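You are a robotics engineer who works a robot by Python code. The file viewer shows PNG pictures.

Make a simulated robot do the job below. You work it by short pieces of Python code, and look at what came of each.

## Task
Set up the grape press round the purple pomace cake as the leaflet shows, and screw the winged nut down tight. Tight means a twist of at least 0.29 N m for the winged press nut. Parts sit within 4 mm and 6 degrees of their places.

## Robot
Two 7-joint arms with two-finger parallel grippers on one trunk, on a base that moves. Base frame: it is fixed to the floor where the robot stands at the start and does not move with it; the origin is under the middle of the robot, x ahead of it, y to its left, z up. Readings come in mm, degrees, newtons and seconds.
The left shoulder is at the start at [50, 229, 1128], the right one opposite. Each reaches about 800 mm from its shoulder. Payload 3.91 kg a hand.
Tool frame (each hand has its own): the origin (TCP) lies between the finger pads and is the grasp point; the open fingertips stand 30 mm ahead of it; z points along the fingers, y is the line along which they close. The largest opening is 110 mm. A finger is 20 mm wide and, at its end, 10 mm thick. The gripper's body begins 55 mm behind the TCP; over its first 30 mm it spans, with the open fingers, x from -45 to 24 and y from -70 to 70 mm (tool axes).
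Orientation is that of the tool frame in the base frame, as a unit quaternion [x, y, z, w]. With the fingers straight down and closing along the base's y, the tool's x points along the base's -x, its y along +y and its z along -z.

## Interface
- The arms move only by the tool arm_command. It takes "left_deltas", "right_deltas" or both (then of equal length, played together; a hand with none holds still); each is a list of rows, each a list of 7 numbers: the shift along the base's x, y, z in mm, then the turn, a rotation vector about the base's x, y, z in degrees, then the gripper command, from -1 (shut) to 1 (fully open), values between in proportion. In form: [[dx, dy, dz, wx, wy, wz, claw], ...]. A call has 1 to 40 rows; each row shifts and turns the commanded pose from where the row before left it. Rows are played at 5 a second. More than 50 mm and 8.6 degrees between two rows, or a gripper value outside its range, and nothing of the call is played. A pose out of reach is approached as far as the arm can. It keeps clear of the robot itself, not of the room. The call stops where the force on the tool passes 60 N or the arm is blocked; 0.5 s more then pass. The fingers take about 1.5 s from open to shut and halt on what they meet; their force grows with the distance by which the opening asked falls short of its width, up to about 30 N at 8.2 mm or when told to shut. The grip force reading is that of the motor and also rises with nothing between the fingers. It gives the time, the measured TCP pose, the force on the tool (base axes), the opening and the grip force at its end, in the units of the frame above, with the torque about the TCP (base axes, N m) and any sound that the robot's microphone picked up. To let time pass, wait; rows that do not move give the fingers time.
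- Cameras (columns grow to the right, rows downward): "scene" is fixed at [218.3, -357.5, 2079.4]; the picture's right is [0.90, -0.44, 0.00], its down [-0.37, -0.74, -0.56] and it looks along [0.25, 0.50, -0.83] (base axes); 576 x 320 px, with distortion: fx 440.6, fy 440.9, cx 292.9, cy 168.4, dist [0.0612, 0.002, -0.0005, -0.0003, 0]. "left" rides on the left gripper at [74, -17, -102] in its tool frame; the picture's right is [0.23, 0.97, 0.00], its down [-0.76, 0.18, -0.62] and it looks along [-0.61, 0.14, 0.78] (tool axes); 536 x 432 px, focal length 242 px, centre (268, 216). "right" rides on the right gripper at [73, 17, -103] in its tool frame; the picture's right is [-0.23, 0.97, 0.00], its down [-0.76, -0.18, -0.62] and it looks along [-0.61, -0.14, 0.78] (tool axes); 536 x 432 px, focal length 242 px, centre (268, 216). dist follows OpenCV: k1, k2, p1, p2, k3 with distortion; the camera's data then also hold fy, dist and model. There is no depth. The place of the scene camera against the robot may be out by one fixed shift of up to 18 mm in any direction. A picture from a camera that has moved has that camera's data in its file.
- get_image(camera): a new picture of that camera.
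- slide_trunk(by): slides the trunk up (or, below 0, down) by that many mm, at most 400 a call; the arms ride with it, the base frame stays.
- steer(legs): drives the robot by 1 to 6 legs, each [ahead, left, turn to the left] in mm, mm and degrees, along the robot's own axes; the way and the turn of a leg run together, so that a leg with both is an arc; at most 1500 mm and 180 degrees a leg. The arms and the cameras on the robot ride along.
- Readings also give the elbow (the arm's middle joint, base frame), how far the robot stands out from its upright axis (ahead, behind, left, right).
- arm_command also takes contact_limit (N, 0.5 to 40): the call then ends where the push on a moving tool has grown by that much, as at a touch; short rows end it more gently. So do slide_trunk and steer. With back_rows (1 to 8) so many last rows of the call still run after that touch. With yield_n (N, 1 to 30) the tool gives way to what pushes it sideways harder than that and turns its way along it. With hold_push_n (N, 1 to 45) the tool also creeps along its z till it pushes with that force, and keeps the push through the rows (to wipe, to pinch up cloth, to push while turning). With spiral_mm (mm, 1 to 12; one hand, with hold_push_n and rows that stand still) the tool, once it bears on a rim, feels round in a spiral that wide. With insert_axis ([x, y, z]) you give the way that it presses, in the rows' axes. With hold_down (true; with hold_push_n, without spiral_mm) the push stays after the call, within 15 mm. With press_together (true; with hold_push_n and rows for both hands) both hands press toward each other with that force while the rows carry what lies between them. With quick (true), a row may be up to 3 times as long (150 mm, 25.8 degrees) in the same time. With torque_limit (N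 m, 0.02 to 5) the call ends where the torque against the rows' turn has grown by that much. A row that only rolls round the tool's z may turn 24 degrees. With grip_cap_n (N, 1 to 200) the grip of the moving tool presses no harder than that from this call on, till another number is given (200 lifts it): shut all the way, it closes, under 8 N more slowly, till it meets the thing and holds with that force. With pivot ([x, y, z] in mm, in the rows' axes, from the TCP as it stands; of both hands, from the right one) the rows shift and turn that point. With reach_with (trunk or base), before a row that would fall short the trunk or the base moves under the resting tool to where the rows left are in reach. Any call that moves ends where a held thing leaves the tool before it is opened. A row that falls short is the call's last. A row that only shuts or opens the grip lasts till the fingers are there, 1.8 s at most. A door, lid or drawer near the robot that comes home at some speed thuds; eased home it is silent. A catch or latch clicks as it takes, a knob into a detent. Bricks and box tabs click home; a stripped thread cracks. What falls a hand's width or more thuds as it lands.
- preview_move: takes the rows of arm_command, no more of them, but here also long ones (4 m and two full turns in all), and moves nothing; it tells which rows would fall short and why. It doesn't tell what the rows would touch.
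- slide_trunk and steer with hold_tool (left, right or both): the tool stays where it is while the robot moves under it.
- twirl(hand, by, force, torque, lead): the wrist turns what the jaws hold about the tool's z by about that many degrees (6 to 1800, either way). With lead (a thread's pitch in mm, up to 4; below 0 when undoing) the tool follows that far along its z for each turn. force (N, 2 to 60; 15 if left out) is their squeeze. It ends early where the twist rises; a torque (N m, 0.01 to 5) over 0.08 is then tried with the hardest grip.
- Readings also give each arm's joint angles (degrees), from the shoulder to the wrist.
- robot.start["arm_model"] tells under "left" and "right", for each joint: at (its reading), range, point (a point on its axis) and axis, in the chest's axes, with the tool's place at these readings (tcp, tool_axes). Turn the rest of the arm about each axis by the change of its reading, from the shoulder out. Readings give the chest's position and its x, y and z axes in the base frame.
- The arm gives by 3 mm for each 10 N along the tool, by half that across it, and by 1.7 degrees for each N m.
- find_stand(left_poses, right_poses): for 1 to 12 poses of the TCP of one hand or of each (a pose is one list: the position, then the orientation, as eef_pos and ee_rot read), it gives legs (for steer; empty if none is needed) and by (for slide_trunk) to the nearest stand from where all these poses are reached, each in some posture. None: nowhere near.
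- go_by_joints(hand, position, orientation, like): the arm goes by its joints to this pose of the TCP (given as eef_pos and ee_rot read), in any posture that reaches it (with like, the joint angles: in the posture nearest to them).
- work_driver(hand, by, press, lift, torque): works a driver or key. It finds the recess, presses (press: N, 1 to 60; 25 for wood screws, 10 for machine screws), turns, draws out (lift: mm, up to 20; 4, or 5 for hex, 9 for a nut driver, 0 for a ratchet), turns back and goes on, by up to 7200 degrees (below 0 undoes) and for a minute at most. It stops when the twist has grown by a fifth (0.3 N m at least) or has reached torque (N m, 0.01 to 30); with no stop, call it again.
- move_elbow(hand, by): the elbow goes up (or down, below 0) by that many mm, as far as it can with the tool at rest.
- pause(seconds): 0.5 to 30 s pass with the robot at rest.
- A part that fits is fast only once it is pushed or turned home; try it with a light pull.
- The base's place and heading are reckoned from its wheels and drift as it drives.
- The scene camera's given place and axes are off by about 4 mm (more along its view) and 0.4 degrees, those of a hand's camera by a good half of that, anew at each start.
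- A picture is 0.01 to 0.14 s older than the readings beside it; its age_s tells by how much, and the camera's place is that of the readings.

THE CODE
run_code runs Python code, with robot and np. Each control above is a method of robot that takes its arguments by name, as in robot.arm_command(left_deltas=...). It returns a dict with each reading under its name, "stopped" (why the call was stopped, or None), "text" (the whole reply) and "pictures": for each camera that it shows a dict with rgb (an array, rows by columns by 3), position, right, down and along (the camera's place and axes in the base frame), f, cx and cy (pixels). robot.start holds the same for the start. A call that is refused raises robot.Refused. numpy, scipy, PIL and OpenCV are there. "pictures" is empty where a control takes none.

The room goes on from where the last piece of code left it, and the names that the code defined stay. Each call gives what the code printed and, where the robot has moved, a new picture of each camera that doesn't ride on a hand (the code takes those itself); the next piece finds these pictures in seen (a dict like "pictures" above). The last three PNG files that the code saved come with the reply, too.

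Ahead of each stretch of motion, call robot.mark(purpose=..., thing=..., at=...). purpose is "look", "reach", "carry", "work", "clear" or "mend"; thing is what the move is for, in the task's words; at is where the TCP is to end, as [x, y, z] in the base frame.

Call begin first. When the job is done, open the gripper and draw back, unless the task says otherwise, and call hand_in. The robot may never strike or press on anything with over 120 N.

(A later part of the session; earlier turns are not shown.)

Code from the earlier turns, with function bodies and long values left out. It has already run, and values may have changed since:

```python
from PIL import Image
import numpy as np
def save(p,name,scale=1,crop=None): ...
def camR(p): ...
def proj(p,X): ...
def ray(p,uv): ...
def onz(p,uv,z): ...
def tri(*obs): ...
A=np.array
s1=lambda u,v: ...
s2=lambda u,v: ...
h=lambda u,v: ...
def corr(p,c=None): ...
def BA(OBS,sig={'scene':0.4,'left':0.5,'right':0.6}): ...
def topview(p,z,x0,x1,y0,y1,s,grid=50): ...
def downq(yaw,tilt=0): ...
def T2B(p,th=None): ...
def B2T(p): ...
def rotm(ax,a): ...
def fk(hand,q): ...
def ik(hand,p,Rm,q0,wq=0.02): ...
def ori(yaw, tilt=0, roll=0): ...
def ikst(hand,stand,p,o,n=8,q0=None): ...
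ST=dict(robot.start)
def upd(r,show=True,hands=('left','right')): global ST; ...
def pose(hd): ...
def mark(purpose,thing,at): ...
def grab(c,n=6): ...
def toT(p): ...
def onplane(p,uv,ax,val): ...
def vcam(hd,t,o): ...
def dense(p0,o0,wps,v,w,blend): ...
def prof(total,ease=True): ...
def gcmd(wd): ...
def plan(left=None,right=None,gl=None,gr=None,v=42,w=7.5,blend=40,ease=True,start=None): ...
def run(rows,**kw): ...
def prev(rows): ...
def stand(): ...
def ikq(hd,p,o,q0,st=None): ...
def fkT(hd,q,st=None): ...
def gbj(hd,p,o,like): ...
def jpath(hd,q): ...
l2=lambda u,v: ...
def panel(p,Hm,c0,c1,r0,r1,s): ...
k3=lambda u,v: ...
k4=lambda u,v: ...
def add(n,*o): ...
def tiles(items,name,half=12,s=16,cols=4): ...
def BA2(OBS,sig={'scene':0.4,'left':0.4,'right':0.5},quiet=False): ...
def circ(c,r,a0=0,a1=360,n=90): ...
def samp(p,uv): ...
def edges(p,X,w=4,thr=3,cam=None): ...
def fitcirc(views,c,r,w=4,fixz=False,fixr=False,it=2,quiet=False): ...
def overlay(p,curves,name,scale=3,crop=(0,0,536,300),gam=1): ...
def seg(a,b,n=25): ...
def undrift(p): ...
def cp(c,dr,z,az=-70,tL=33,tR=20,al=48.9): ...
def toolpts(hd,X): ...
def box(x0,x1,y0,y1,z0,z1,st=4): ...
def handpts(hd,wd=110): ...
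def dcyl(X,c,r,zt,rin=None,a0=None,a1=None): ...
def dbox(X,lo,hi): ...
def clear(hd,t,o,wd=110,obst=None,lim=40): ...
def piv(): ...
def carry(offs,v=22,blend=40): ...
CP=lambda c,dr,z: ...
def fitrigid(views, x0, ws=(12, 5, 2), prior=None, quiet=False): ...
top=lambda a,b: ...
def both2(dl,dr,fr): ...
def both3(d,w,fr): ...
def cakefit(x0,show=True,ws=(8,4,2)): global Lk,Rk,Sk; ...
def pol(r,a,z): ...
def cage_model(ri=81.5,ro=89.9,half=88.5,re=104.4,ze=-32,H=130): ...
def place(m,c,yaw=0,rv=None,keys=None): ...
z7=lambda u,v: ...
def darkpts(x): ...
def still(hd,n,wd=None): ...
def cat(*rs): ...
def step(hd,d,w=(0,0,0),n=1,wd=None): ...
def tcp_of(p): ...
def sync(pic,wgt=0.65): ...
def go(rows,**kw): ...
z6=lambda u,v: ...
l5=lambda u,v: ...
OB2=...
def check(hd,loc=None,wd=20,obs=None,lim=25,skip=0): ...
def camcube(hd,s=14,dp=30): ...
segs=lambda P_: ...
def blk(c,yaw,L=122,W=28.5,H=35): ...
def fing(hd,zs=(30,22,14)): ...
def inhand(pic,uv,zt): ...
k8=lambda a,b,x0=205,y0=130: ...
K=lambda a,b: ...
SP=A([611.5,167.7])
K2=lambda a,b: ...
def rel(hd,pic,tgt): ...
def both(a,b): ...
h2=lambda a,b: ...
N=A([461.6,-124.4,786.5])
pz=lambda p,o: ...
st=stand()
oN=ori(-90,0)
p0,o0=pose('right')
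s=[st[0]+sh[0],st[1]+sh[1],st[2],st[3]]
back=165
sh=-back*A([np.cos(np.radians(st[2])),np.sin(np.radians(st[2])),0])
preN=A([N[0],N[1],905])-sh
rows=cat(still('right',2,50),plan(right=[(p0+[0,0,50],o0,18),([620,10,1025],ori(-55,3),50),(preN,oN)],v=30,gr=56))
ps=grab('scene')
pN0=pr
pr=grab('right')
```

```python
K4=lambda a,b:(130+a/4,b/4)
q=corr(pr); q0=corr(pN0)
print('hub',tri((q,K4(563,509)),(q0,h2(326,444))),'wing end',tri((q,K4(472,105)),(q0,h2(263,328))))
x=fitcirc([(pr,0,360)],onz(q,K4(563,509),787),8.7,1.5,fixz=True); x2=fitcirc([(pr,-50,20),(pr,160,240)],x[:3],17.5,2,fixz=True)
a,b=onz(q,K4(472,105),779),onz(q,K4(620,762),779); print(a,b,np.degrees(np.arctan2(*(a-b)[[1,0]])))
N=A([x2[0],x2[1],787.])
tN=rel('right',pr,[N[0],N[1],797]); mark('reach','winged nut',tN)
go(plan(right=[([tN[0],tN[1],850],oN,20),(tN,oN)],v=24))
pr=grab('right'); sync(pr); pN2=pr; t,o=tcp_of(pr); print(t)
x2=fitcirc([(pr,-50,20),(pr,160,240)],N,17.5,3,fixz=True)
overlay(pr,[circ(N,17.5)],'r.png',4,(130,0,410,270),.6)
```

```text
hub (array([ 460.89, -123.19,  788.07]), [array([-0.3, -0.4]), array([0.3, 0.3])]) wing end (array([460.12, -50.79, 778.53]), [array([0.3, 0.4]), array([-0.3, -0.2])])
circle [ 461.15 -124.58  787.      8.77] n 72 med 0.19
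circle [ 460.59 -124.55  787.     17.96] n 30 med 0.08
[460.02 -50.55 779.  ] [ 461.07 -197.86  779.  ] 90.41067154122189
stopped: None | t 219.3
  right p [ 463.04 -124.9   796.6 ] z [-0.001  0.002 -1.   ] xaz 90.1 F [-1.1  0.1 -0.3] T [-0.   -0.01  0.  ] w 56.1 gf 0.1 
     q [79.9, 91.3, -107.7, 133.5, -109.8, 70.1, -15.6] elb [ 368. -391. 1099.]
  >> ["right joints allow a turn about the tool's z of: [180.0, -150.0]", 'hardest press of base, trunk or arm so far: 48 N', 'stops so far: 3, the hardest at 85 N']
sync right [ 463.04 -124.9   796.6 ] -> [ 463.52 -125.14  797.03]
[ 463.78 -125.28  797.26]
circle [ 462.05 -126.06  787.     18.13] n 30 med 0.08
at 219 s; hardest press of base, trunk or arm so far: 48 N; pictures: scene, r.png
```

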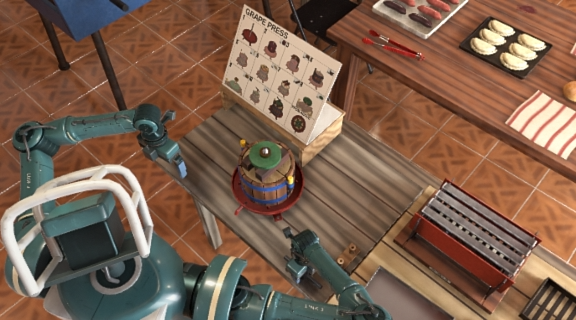

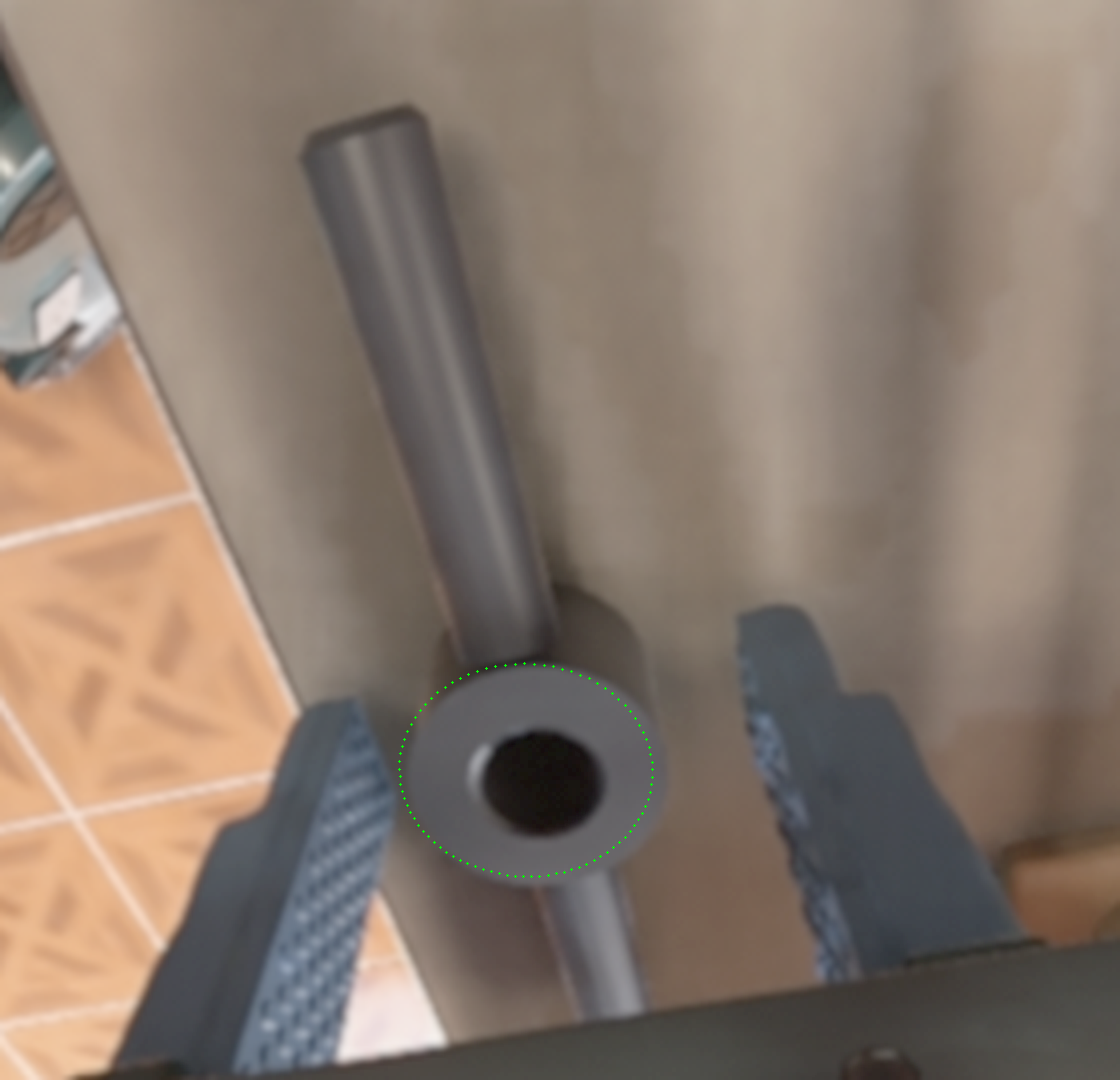

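```python
go(cat(step('right',[-2.1,0.2,0],wd=44),still('right',1,44),still('right',1,0)))
pr=grab('right'); sync(pr); pN3=pr; t,o=tcp_of(pr); print(t); tNg=pose('right')[0]
for z in(787,789,791):
    x=fitcirc([(pr,-50,20),(pr,160,240)],[t[0],t[1],z],17.8,3,fixz=True); print(o.inv().apply(x[:3]-t))
overlay(pr,[circ(x[:3],x[3])],'r.png',4,(130,0,410,270),.6)
oz=lambda xaz:ori(xaz-180,0)
for xa in(180,230,240): print(xa,ikq('right',[611,167,1050],oz(xa),[97,30,-77,80,-84,107,-100-(xa-180)]))
locN=np.vstack([circ([0,0,38],18),circ([0,0,38],9),box(-75,75,-7,7,10,25)])
rows=plan(right=[(tNg+[3,0,45],oN,18),([530,-55,1040],oz(165),60),([598,140,1056],oz(222),25),([611,167,1051],oz(230))],v=26,w=8)
check('right',locN,wd=36,skip=2); prev(rows);
```

```text
stopped: None | t 220.3
  right p [ 460.96 -124.72  797.2 ] z [-0.001  0.002 -1.   ] xaz 90.1 F [-0.4  0.4  1.2] T [-0.    0.04 -0.03] w 35.5 gf 30.4 
     q [79.7, 91.4, -107.7, 133.9, -110.1, 70.0, -15.2] elb [ 371. -391. 1098.]
  >> ["right joints allow a turn about the tool's z of: [180.0, -150.0]", 'hardest press of base, trunk or arm so far: 48 N', 'stops so far: 3, the hardest at 85 N']
sync right [ 460.96 -124.72  797.2 ] -> [ 460.27 -124.51  796.52]
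[ 459.9  -124.4   796.16]
circle [ 460.5  -125.05  787.     18.15] n 30 med 0.19
[-0.65  0.59  9.16]
circle [ 460.78 -123.8   789.     17.8 ] n 30 med 0.17
[0.6  0.88 7.16]
circle [ 461.04 -122.44  791.     17.52] n 30 med 0.13
[1.96 1.14 5.16]
180 (array([  99.,   29.,  -78.,   73.,  -87.,  107., -105.]), np.float64(0.0), array([ 516., -104., 1150.]))
230 (array([  99.,   29.,  -78.,   73.,  -87.,  107., -155.]), np.float64(0.0), array([ 516., -104., 1150.]))
240 (array([  99.,   29.,  -78.,   73.,  -87.,  107., -165.]), np.float64(0.0), array([ 516., -104., 1150.]))
{'fing-spindle': (21, [607.0, 159.0, 1052.0]), 'load-spindle': (10, [611.0, 167.0, 1051.0])}
22 rows; every row is in reach
at 220 s; hardest press of base, trunk or arm so far: 48 N; pictures: scene, r.png
```

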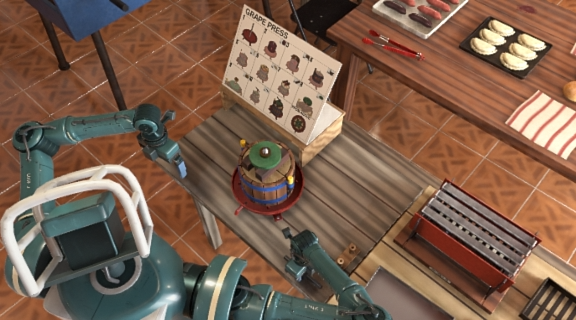

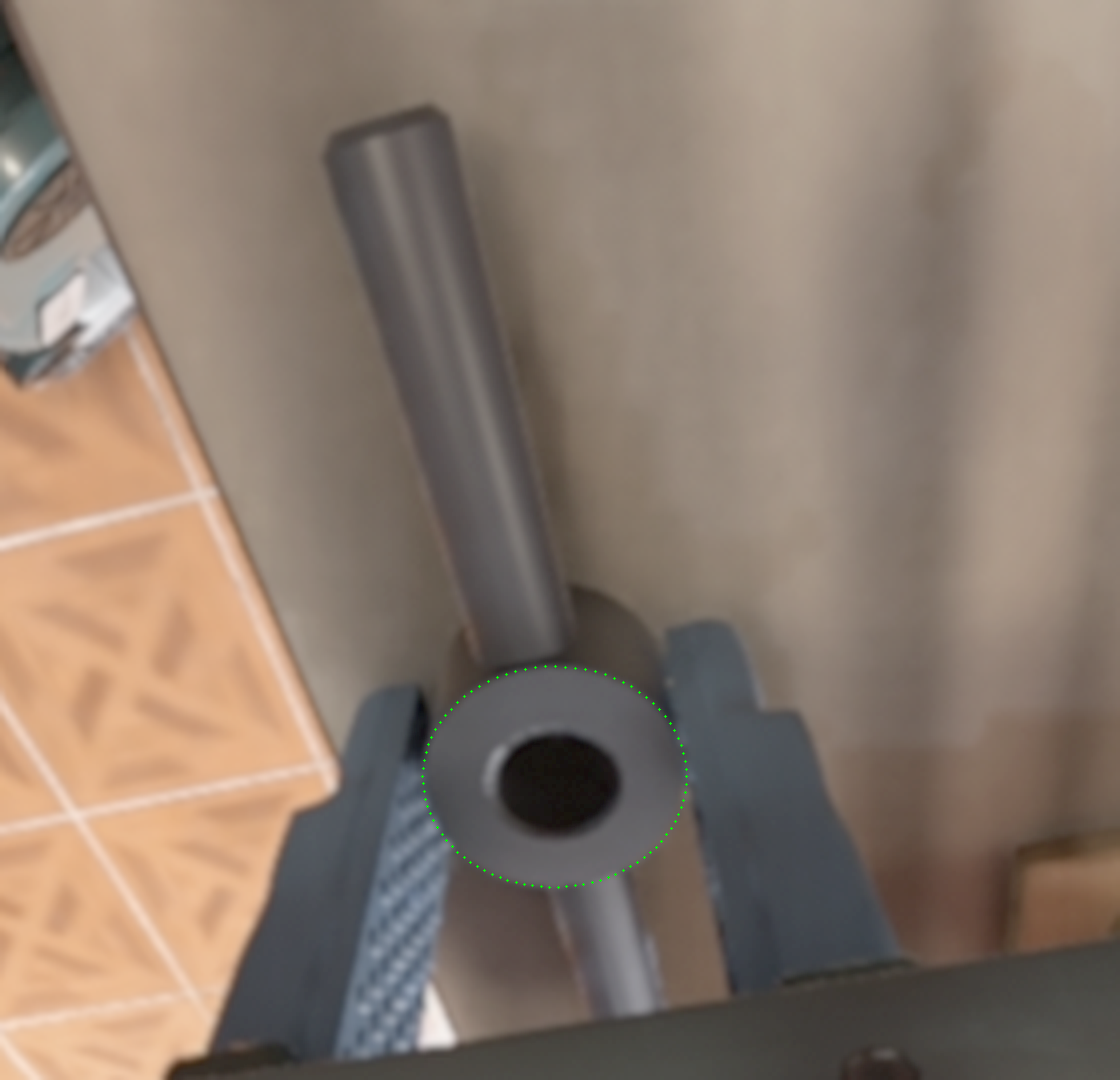

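```python
mark('carry','winged nut',[611,167,1051])
go(rows); print(stand())
pr=grab('right'); sync(pr); pN4=pr; t,o=tcp_of(pr); print(t)
NH=A([0,0.7,8.3]); print('hub',t+o.apply(NH),'bottom',t+o.apply([0,.7,37.7]))
xg=fitcirc([(pr,100,205),(pr,255,350)],[610.5,167,971.5],50,8,fixz=True,it=3)
overlay(pr,[circ(t+o.apply(NH),18),circ(xg[:3],50),circ(xg[:3]+[0,0,12.5],17.5),circ(xg[:3],17.5)],'r.png',3,(100,0,500,300),.7)
```

```text
stopped: None | t 225.2
  right p [ 613.21  167.09 1050.6 ] z [ 0.002 -0.001 -1.   ] xaz -130.0 F [ 1.   0.7 -3.7] T [-0.01  0.01  0.01] w 35.5 gf 30.3 
     q [102.0, 28.8, -84.0, 72.8, -83.3, 104.3, -155.7] elb [ 517. -102. 1165.]
  >> ["right joints allow a turn about the tool's z of: [330.0, -10.0]", 'hardest press of base, trunk or arm so far: 48 N', 'stops so far: 3, the hardest at 85 N']
[np.float64(55.4115394349065), np.float64(53.08541511049717), 28.9, np.float64(1102.8999999999999)]
sync right [ 613.21  167.09 1050.6 ] -> [ 613.82  166.31 1050.49]
[ 614.15  165.9  1050.43]
hub [ 613.62  166.34 1042.13] bottom [ 613.67  166.3  1012.73]
circle [609.68 166.22 971.5   50.5 ] n 40 med 0.15
at 225 s; hardest press of base, trunk or arm so far: 48 N; pictures: scene, r.png
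```

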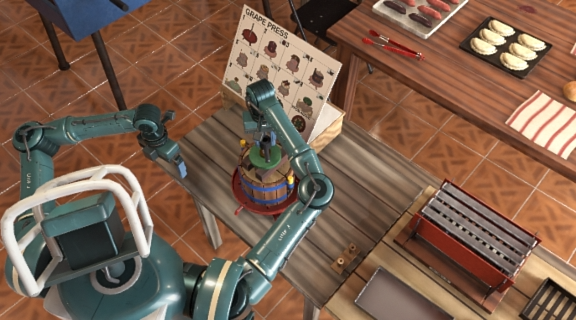

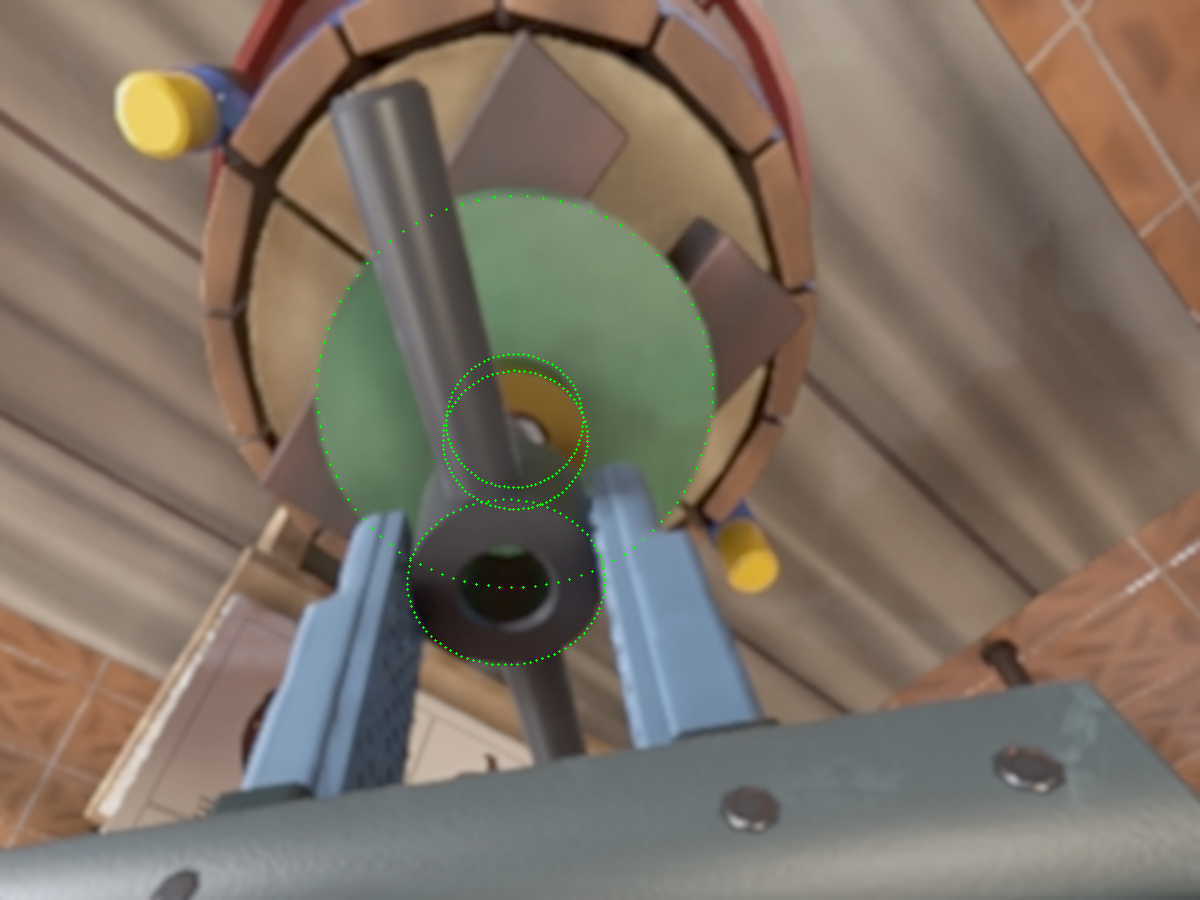

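```python
q=corr(pr)
for z in(944,946):
    a=fitcirc([(pr,170,400)],onz(q,K(153,117),z),6.5,2,fixz=True,quiet=True); b=fitcirc([(pr,-20,170)],onz(q,K(753,571),z),6.5,2,fixz=True,quiet=True); print(a,b,(a+b)/2,np.linalg.norm((a-b)[:2]))
xg=fitcirc([(pr,100,180),(pr,275,365)],xg[:3],50,2,fixz=True); xg=fitcirc([(pr,100,180),(pr,275,365)],xg[:3],50,2,fixr=True)
xw=fitcirc([(pr,120,225)],[609.7,166.2,984],17.5,1.5,fixz=True,fixr=True)
print('blocks',[onz(q,K(*a),958).round(1) for a in[(524,33),(629,137),(805,317),(722,238),(263,482)]])
spin=lambda deg,dz=0,per=22,wd=None:step('right',[0,0,dz],[0,0,-deg],n=int(np.ceil(abs(deg)/per)),wd=wd)
prev(cat(step('right',[-3.5,0,-15]),spin(320,-3)));
```

```text
[610.49  60.96 944.     7.64] [610.01 269.03 944.     8.01] [610.25 165.   944.     7.83] 208.07078275157858
[609.98  61.2  946.     7.61] [609.46 267.6  946.     7.95] [609.72 164.4  946.     7.78] 206.393664285347
circle [609.66 166.29 971.5   50.45] n 34 med 0.21
circle [609.16 165.89 973.14  50.  ] n 34 med 0.2
circle [609.88 166.23 984.    17.5 ] n 21 med 0.02
blocks [array([547.3, 120.9, 958. ]), array([547.2, 150.1, 958. ]), array([547.8, 210.9, 958. ]), array([548.3, 181.1, 958. ]), array([671.3, 121.5, 958. ])]
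16 rows; every row is in reach
at 225 s; hardest press of base, trunk or arm so far: 48 N; pictures: scene
```

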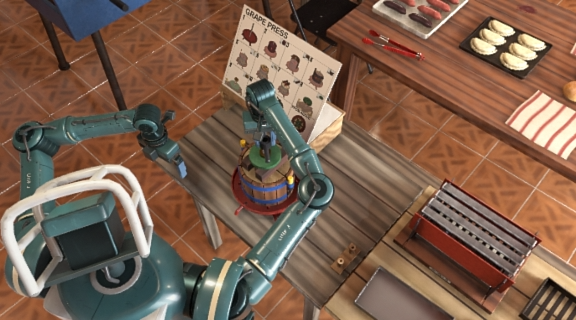

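```python
p0=pose('right')[0]; mark('carry','winged nut',p0+[-3.9,-0.3,-17])
rows=cat(step('right',[-3.9,-0.3,-4],n=2),step('right',[0,0,-21],n=8))
go(rows,contact_limit=5)
pr=grab('right'); sync(pr); pN5=pr; t,o=tcp_of(pr)
print('hub',t+o.apply(NH),'bottom',t+o.apply([0,.7,37.7]))
xg=fitcirc([(pr,100,180),(pr,275,365)],[609.5,166,972.5],50,3,fixz=True)
overlay(pr,[circ(t+o.apply(NH),18),circ(xg[:3],50),circ(xg[:3]+[0,0,12],17.5),circ(xg[:3],17.5)],'r.png',3,(100,0,500,300),.7)
```

```text
stopped: stopped in row 8 (right hand): the force on the tool changed by as much as was asked; the commanded pose now lies on the row's line, as far along as the tool got | t 227.2
  right p [ 608.3   167.19 1038.1 ] z [ 0.001 -0.006 -1.   ] xaz -130.1 F [ 0.1  0.5 -2.7] T [-0.07 -0.01  0.03] w 35.5 gf 30.0 
     q [101.9, 29.9, -85.9, 75.2, -82.6, 102.5, -154.6] elb [ 513. -113. 1163.]
  >> ["right joints allow a turn about the tool's z of: [330.0, -10.0]", 'hardest press of base, trunk or arm so far: 48 N', 'stops so far: 3, the hardest at 85 N', "stopped in row 8 (right hand): the force on the tool changed by as much as was asked; the commanded pose now lies on the row's line, as far along as the tool got"]
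sync right [ 608.3   167.19 1038.1 ] -> [ 607.96  164.6  1038.38]
hub [ 607.25  163.62 1030.23] bottom [ 607.28  163.54 1000.83]
circle [608.35 165.96 972.5   50.58] n 33 med 0.28
at 227 s; hardest press of base, trunk or arm so far: 48 N; pictures: scene, r.png
```

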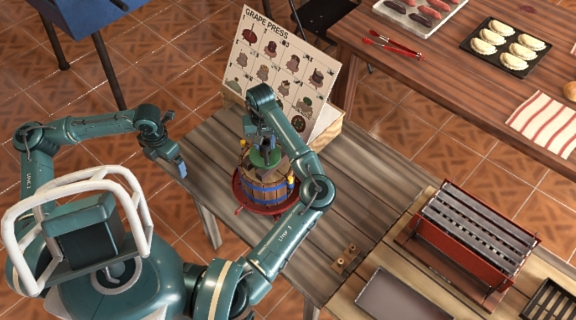

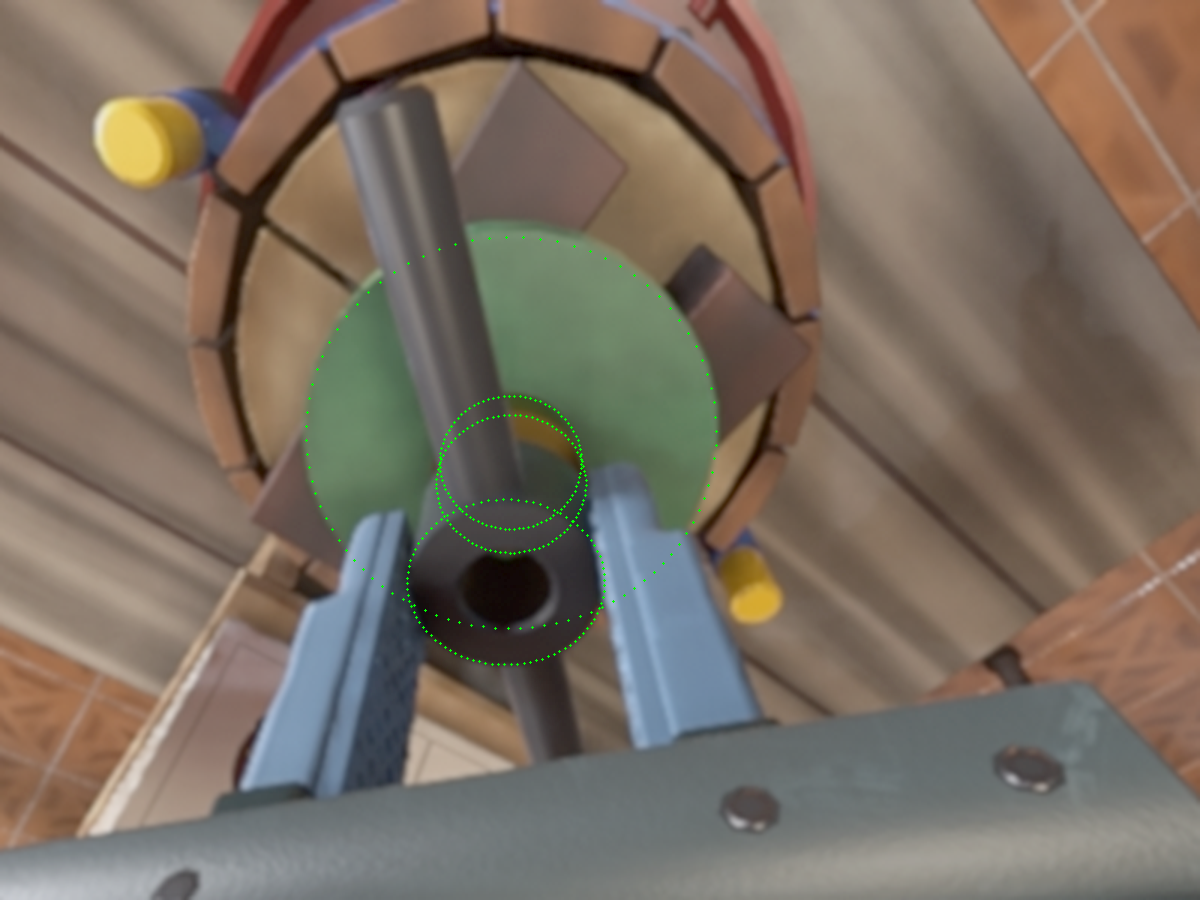

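```python
def nutfit(pic,show=True):
    t,o=tcp_of(pic); M=o.as_matrix(); xa=np.degrees(np.arctan2(M[1,0],M[0,0]))
    h=fitcirc([(pic,xa+70,xa+150),(pic,xa+200,xa+290)],t+o.apply(NH),18,2,fixz=True,quiet=True)
    hh=fitcirc([(pic,xa-90,xa+90)],t+o.apply(NH),8.7,2,fixz=True,quiet=True)
    g=fitcirc([(pic,xa-115,xa-50),(pic,xa+50,xa+115)],[t[0],t[1],973],50,4,fixz=True,it=3,quiet=True)
    g2=fitcirc([(pic,xa-115,xa-50),(pic,xa+50,xa+115)],g[:3],50,2,fixr=True,quiet=True)
    print('hub',o.inv().apply(h[:3]-t),h[3].round(2),'hole',o.inv().apply(hh[:3]-t),hh[3].round(2),'\n green',g,g2,'tcp',t)
nutfit(pN4); nutfit(pN5)
q=corr(pr); print('blocks',[onz(q,K(*a),958).round(1) for a in[(519,60),(628,167),(811,350),(726,268),(251,519)]])
im=np.hstack([A(Image.fromarray(p['rgb']).crop((200,10,320,260)).resize((480,1000),Image.LANCZOS)) for p in(pN3,pN4,pN5)]); Image.fromarray((255*(im/255.)**.6).astype(np.uint8)).save('c.png')
```

```text
hub [-0.58  0.4   8.3 ] 17.76 hole [-0.12  0.37  8.3 ] 8.54 
 green [609.47 166.12 973.    50.13] [609.15 165.84 973.27  50.  ] tcp [ 614.15  165.9  1050.43]
hub [-0.56  0.63  8.3 ] 17.75 hole [0.16 0.5  8.3 ] 8.25 
 green [607.28 164.91 973.    50.1 ] [607.15 164.81 973.31  50.  ] tcp [ 607.77  163.2  1038.53]
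blocks [array([545.1, 119.8, 958. ]), array([545.2, 148.8, 958. ]), array([545.7, 209.7, 958. ]), array([545.8, 179.8, 958. ]), array([670.3, 121. , 958. ])]
at 227 s; hardest press of base, trunk or arm so far: 48 N; pictures: c.png
```

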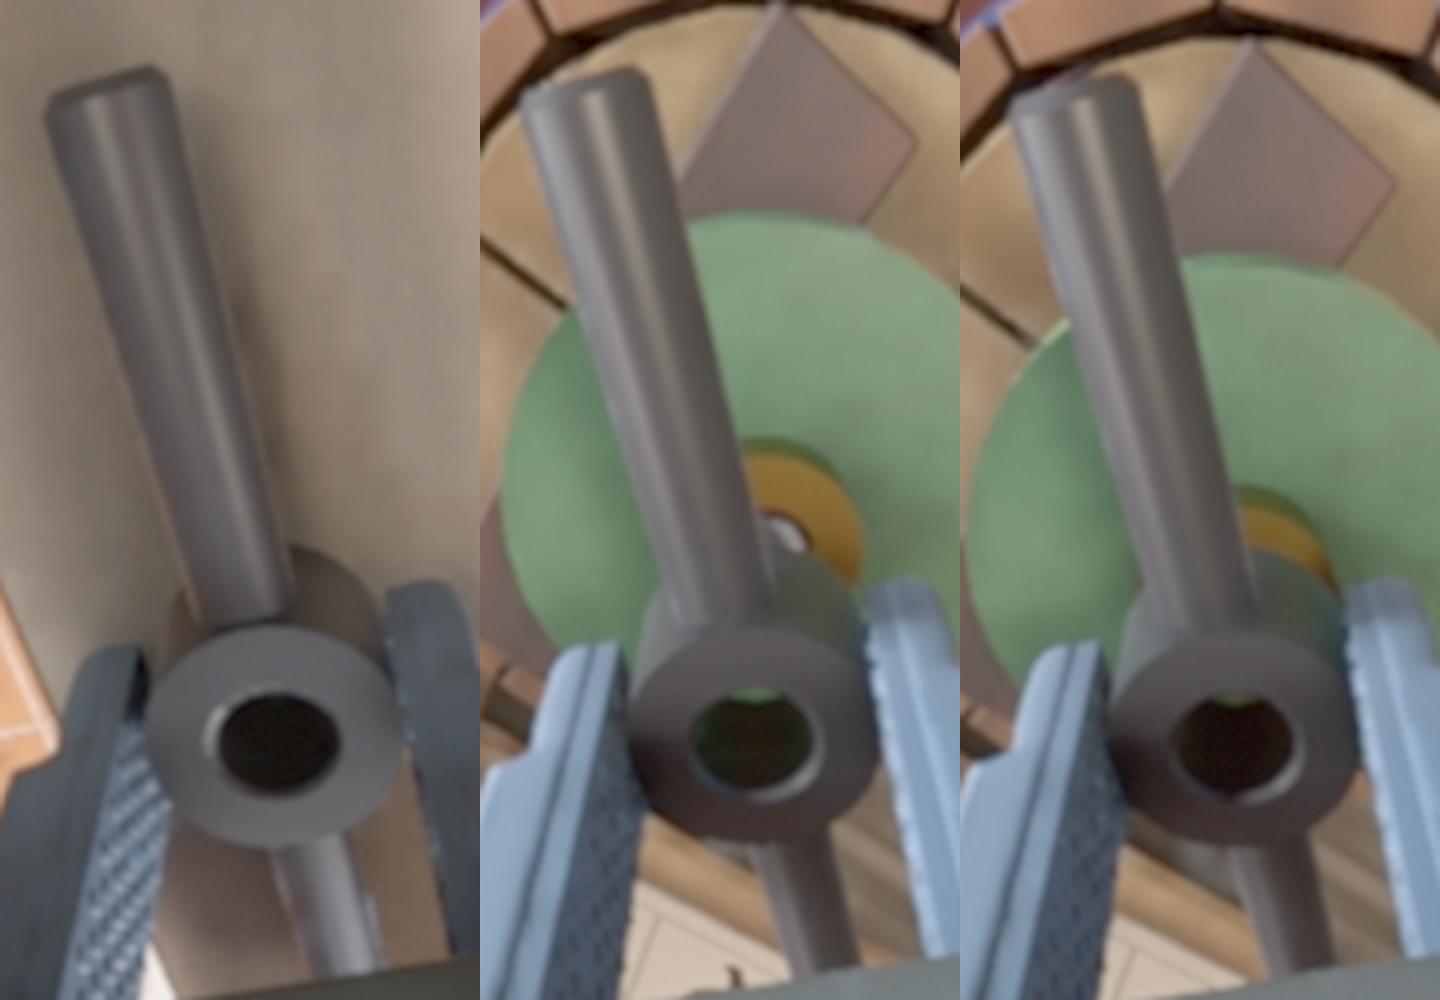

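```python
rows=cat(step('right',[0,1.1,-0.3]),step('right',[0,0,-10],n=5))
go(rows,contact_limit=7,yield_n=2)
pr=grab('right'); sync(pr); pN6=pr; nutfit(pr)
im=np.hstack([A(Image.fromarray(p['rgb']).crop((200,10,320,260)).resize((480,1000),Image.LANCZOS)) for p in(pN4,pN5,pN6)]); Image.fromarray((255*(im/255.)**.6).astype(np.uint8)).save('c.png')
```

```text
stopped: stopped in row 4 (right hand): the force on the tool changed by as much as was asked; the commanded pose now lies on the row's line, as far along as the tool got | t 228.4
  right p [ 608.3   167.19 1038.1 ] z [ 0.003 -0.003 -1.   ] xaz -130.1 F [-0.  -0.9 -3.1] T [-0.05 -0.02 -0.02] w 35.5 gf 30.1 
     q [101.9, 29.9, -85.8, 75.2, -82.6, 102.5, -154.5] elb [ 513. -113. 1163.]
  >> ["right joints allow a turn about the tool's z of: [330.0, -10.0]", 'hardest press of base, trunk or arm so far: 48 N', 'stops so far: 3, the hardest at 85 N', "stopped in row 4 (right hand): the force on the tool changed by as much as was asked; the commanded pose now lies on the row's line, as far along as the tool got"]
sync right [ 608.3   167.19 1038.1 ] -> [ 607.97  164.62 1038.33]
hub [-0.6   0.66  8.3 ] 17.71 hole [-0.03  0.42  8.3 ] 8.36 
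 green [607.22 164.89 973.    50.07] [607.13 164.82 973.21  50.  ] tcp [ 607.78  163.23 1038.45]
at 228 s; hardest press of base, trunk or arm so far: 48 N; pictures: scene, c.png
```

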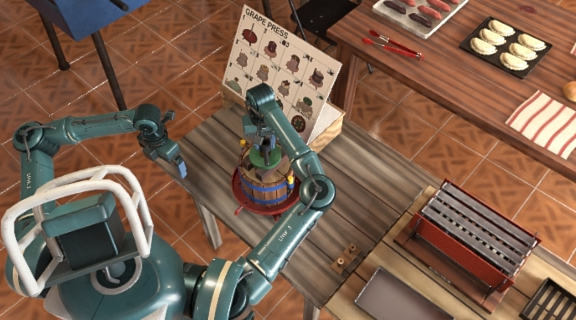

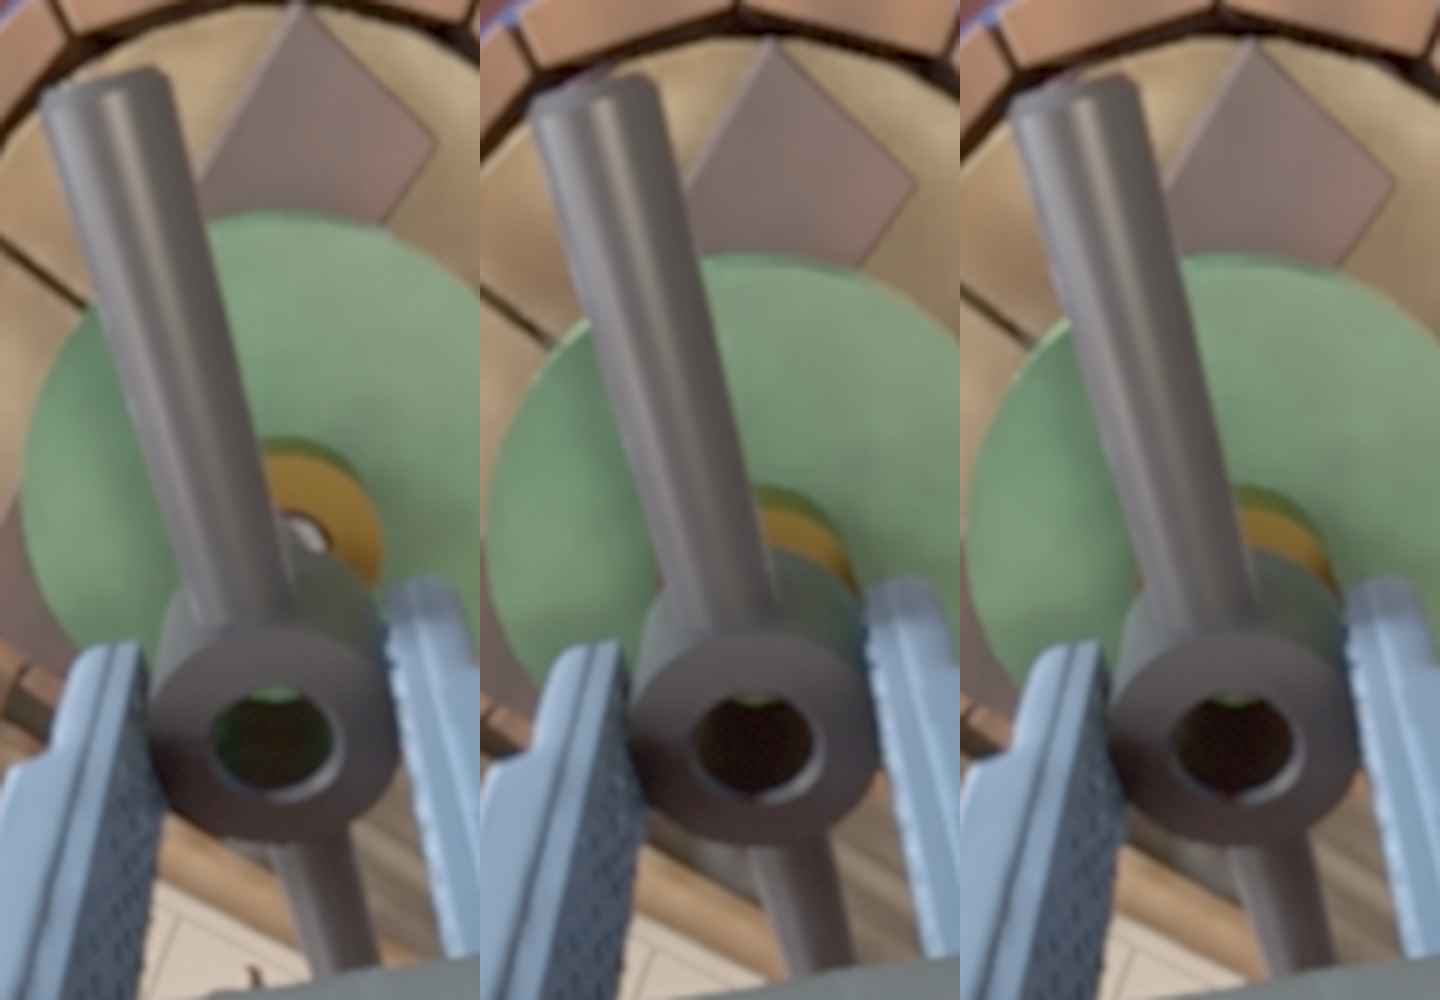

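```python
mark('work','winged nut',pose('right')[0]+[0,0,-3])
r=go(spin(320,0,per=18),hold_push_n=5,torque_limit=0.2,pivot=[float(x) for x in T2B(A([0.3,0.4,0]))])
pr=grab('right'); sync(pr); pN7=pr; nutfit(pr)
overlay(pr,[],'r.png',3,(100,0,500,300),.7)
```

```text
stopped: None | t 232.5
  right p [ 608.94  165.54 1033.9 ] z [ 0.004 -0.002 -1.   ] xaz -89.9 F [ 2.4 -2.4  0.5] T [ 0.03 -0.02  0.07] w 35.5 gf 30.3 
     q [107.6, 29.9, -95.9, 75.4, -76.2, 96.7, 164.5] elb [ 510. -116. 1186.]
  >> ["right joints allow a turn about the tool's z of: [10.0, -330.0]", 'hardest press of base, trunk or arm so far: 48 N', 'stops so far: 3, the hardest at 85 N']
sync right [ 608.94  165.54 1033.9 ] -> [ 609.68  165.36 1034.74]
hub [-0.2   0.58  8.3 ] 17.96 hole [-0.28  0.46  8.3 ] 8.61 
 green [608.61 167.02 973.    50.07] [608.59 166.9  973.2   50.  ] tcp [ 610.08  165.26 1035.2 ]
at 232 s; hardest press of base, trunk or arm so far: 48 N; pictures: scene, r.png
```

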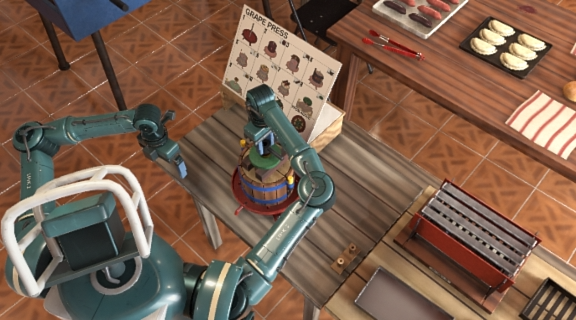

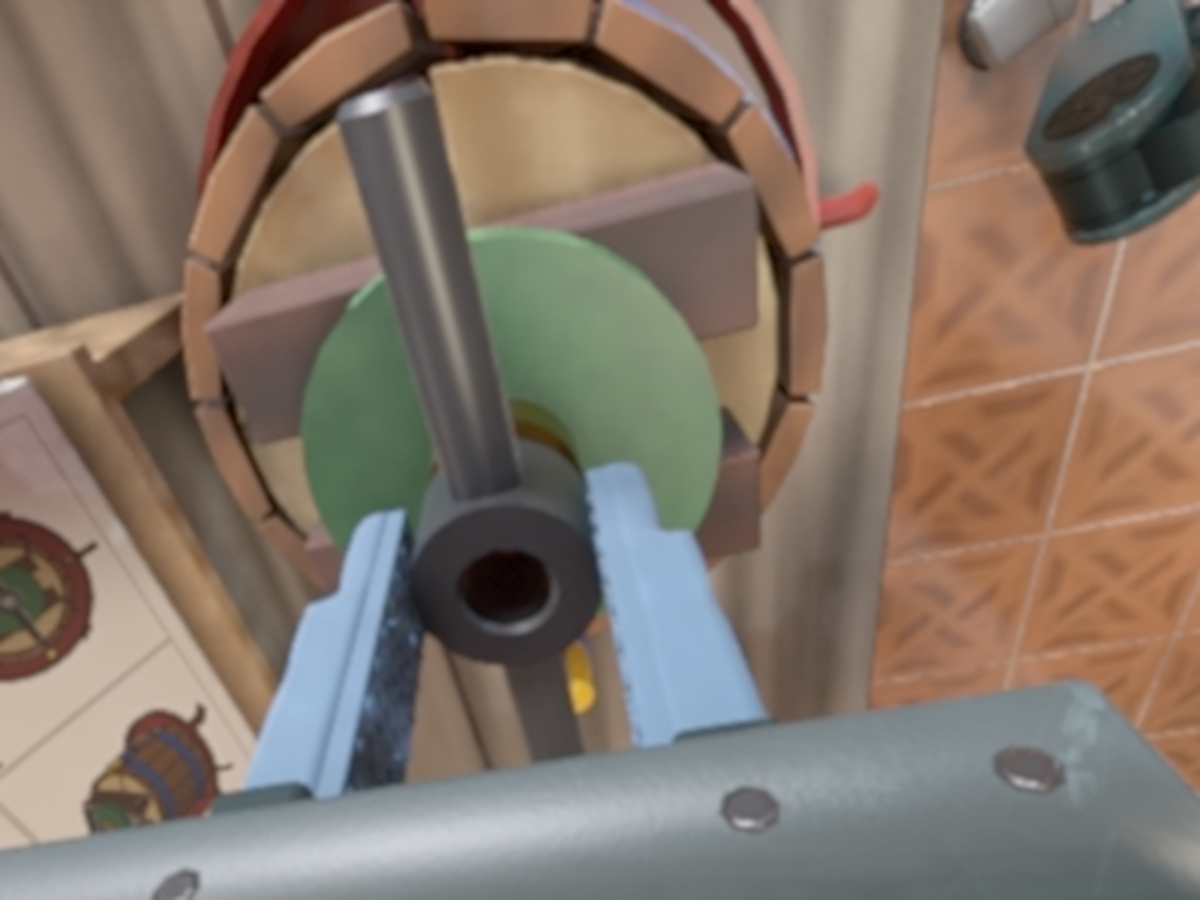

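```python
go(cat(step('right',[0.3,-0.3,2.8]),still('right',2))); print(B2T(ST['right_mean force']))
```

```text
stopped: None | t 233.1
  right p [ 609.04  165.5  1033.9 ] z [ 0.003 -0.001 -1.   ] xaz -90.3 F [-0.5 -0.  -5.2] T [ 0.   -0.05 -0.02] w 35.5 gf 29.8 
     q [107.6, 30.0, -95.9, 75.5, -76.2, 96.7, 164.7] elb [ 510. -116. 1186.]
  >> ["right joints allow a turn about the tool's z of: [10.0, -330.0]", 'hardest press of base, trunk or arm so far: 48 N', 'stops so far: 3, the hardest at 85 N']
[ 0.1  -1.   -4.31]
at 233 s; hardest press of base, trunk or arm so far: 48 N; pictures: scene
```

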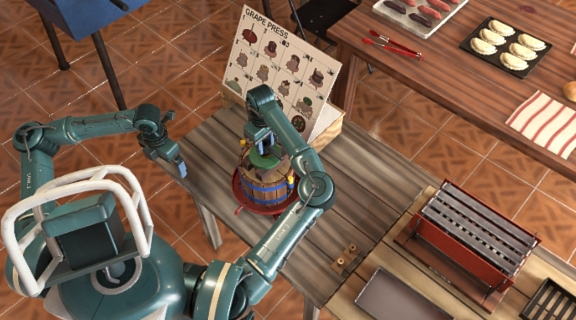

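```python
go(cat(step('right',[0,0,2.2]),still('right',2))); f=B2T(ST['right_mean force']); print(f)
def regrip(back,up,down,dxy=(0,0)):
    rows=cat(still('right',1,52),step('right',[0,0,up*.55],[0,0,6],wd=52),step('right',[0,0,up*.45],[0,0,8],wd=52),spin(-(back-28),0,per=23.5,wd=52),
             step('right',[dxy[0],dxy[1],-down*.45],[0,0,8],wd=52),step('right',[0,0,-down*.55],[0,0,6],wd=52),still('right',2,44),still('right',1,0))
    return rows
if f[2]<-6:
    z0=pose('right')[0][2]; mark('work','winged nut',pose('right')[0]+[0,0,6])
    go(regrip(333,26,22))
    pr=grab('right'); sync(pr); pN8=pr; NH=A([0,0.6,14.5]); nutfit(pr)
    overlay(pr,[],'r.png',3,(100,0,500,300),.7)
```

```text
stopped: None | t 233.8
  right p [ 609.04  165.5  1033.9 ] z [ 0.003 -0.001 -1.   ] xaz -90.1 F [ -3.2  -0.2 -10.8] T [ 0.04 -0.05 -0.06] w 35.5 gf 30.0 
     q [107.6, 30.0, -95.8, 75.6, -76.2, 96.7, 164.7] elb [ 510. -116. 1186.]
  >> ["right joints allow a turn about the tool's z of: [10.0, -330.0]", 'hardest press of base, trunk or arm so far: 48 N', 'stops so far: 3, the hardest at 85 N']
[-1.98 -0.65 -9.6 ]
stopped: None | t 239.9
  right p [ 609.11  165.69 1043.2 ] z [ 0.001 -0.002 -1.   ] xaz -117.2 F [ 0.2 -0.1  0.3] T [-0.01  0.01 -0.03] w 35.5 gf 29.5 
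     q [102.1, 29.8, -85.5, 74.8, -82.5, 103.0, -167.6] elb [ 516. -107. 1163.]
  >> ["right joints allow a turn about the tool's z of: [340.0, 0.0]", 'hardest press of base, trunk or arm so far: 48 N', 'stops so far: 3, the hardest at 85 N']
sync right [ 609.11  165.69 1043.2 ] -> [ 608.72  165.63 1042.56]
hub [ 0.27  1.08 14.5 ] 17.54 hole [ 1.03  0.9  14.5 ] 7.91 
 green [607.45 167.29 973.    49.85] [607.59 167.47 972.49  50.  ] tcp [ 608.51  165.6  1042.22]
at 240 s; hardest press of base, trunk or arm so far: 48 N; pictures: scene, r.png
```

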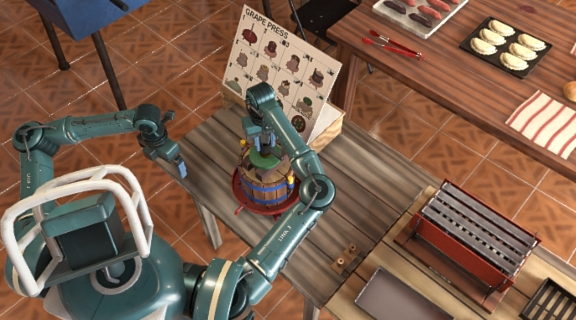

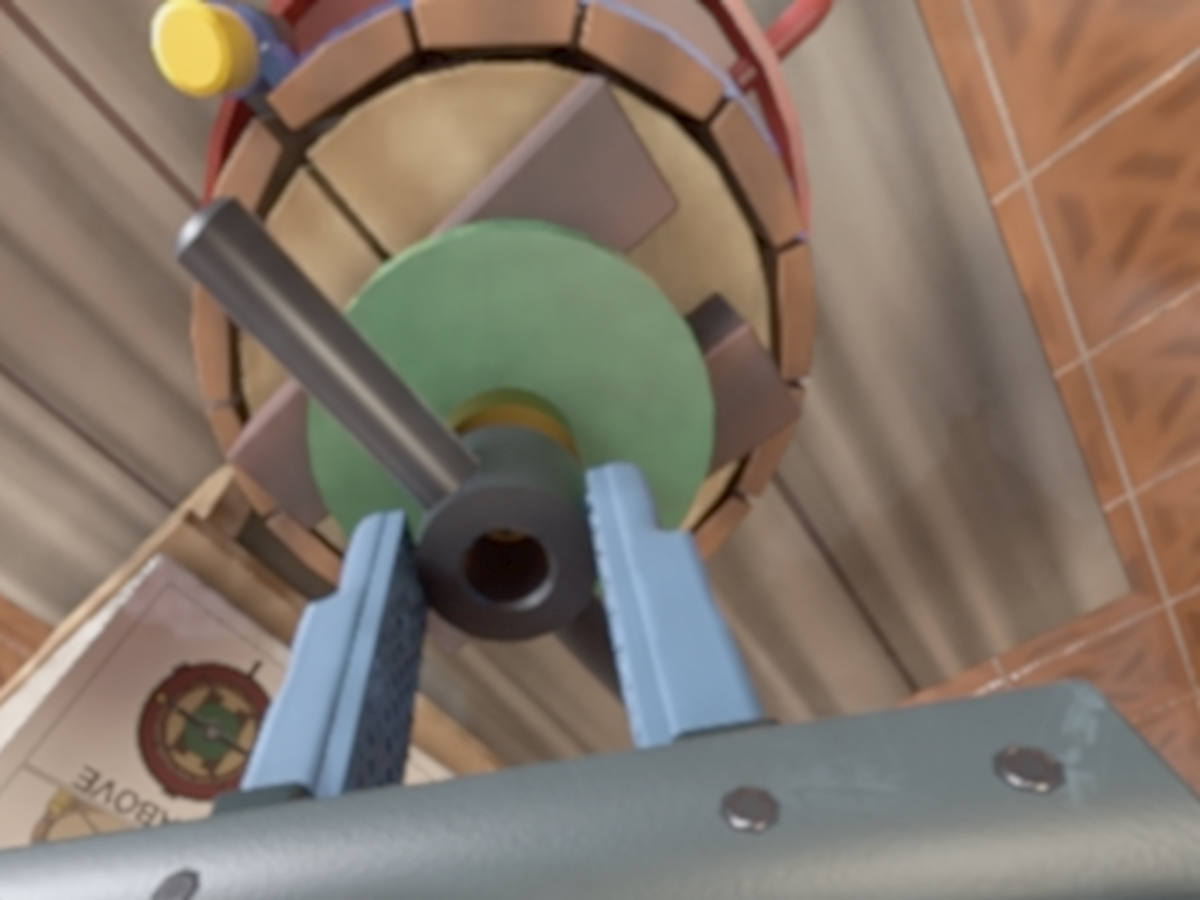

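```python
mark('work','winged nut',pose('right')[0]+[0,0,-3.7])
NH=A([-0.6,0.6,16.3])
r=go(spin(334,0,per=20),hold_push_n=3,torque_limit=0.18)
pr=grab('right'); sync(pr); pN9=pr; nutfit(pr)
overlay(pr,[],'r.png',3,(100,0,500,300),.7)
```

```text
stopped: None | t 243.8
  right p [ 609.31  165.39 1039.4 ] z [ 0.007 -0.    -1.   ] xaz -91.1 F [ 0.5 -1.8  2. ] T [-0.    0.02  0.03] w 35.2 gf 30.0 
     q [108.2, 29.9, -96.2, 75.4, -75.9, 96.7, 165.6] elb [ 511. -113. 1187.]
  >> ["right joints allow a turn about the tool's z of: [10.0, -330.0]", 'hardest press of base, trunk or arm so far: 48 N', 'stops so far: 3, the hardest at 85 N']
sync right [ 609.31  165.39 1039.4 ] -> [ 609.01  164.95 1039.5 ]
hub [-0.79  0.74 16.3 ] 17.72 hole [-0.4   0.48 16.3 ] 8.51 
 green [607.59 166.97 973.    50.13] [607.57 166.85 973.51  50.  ] tcp [ 608.85  164.7  1039.55]
at 244 s; hardest press of base, trunk or arm so far: 48 N; pictures: scene, r.png
```

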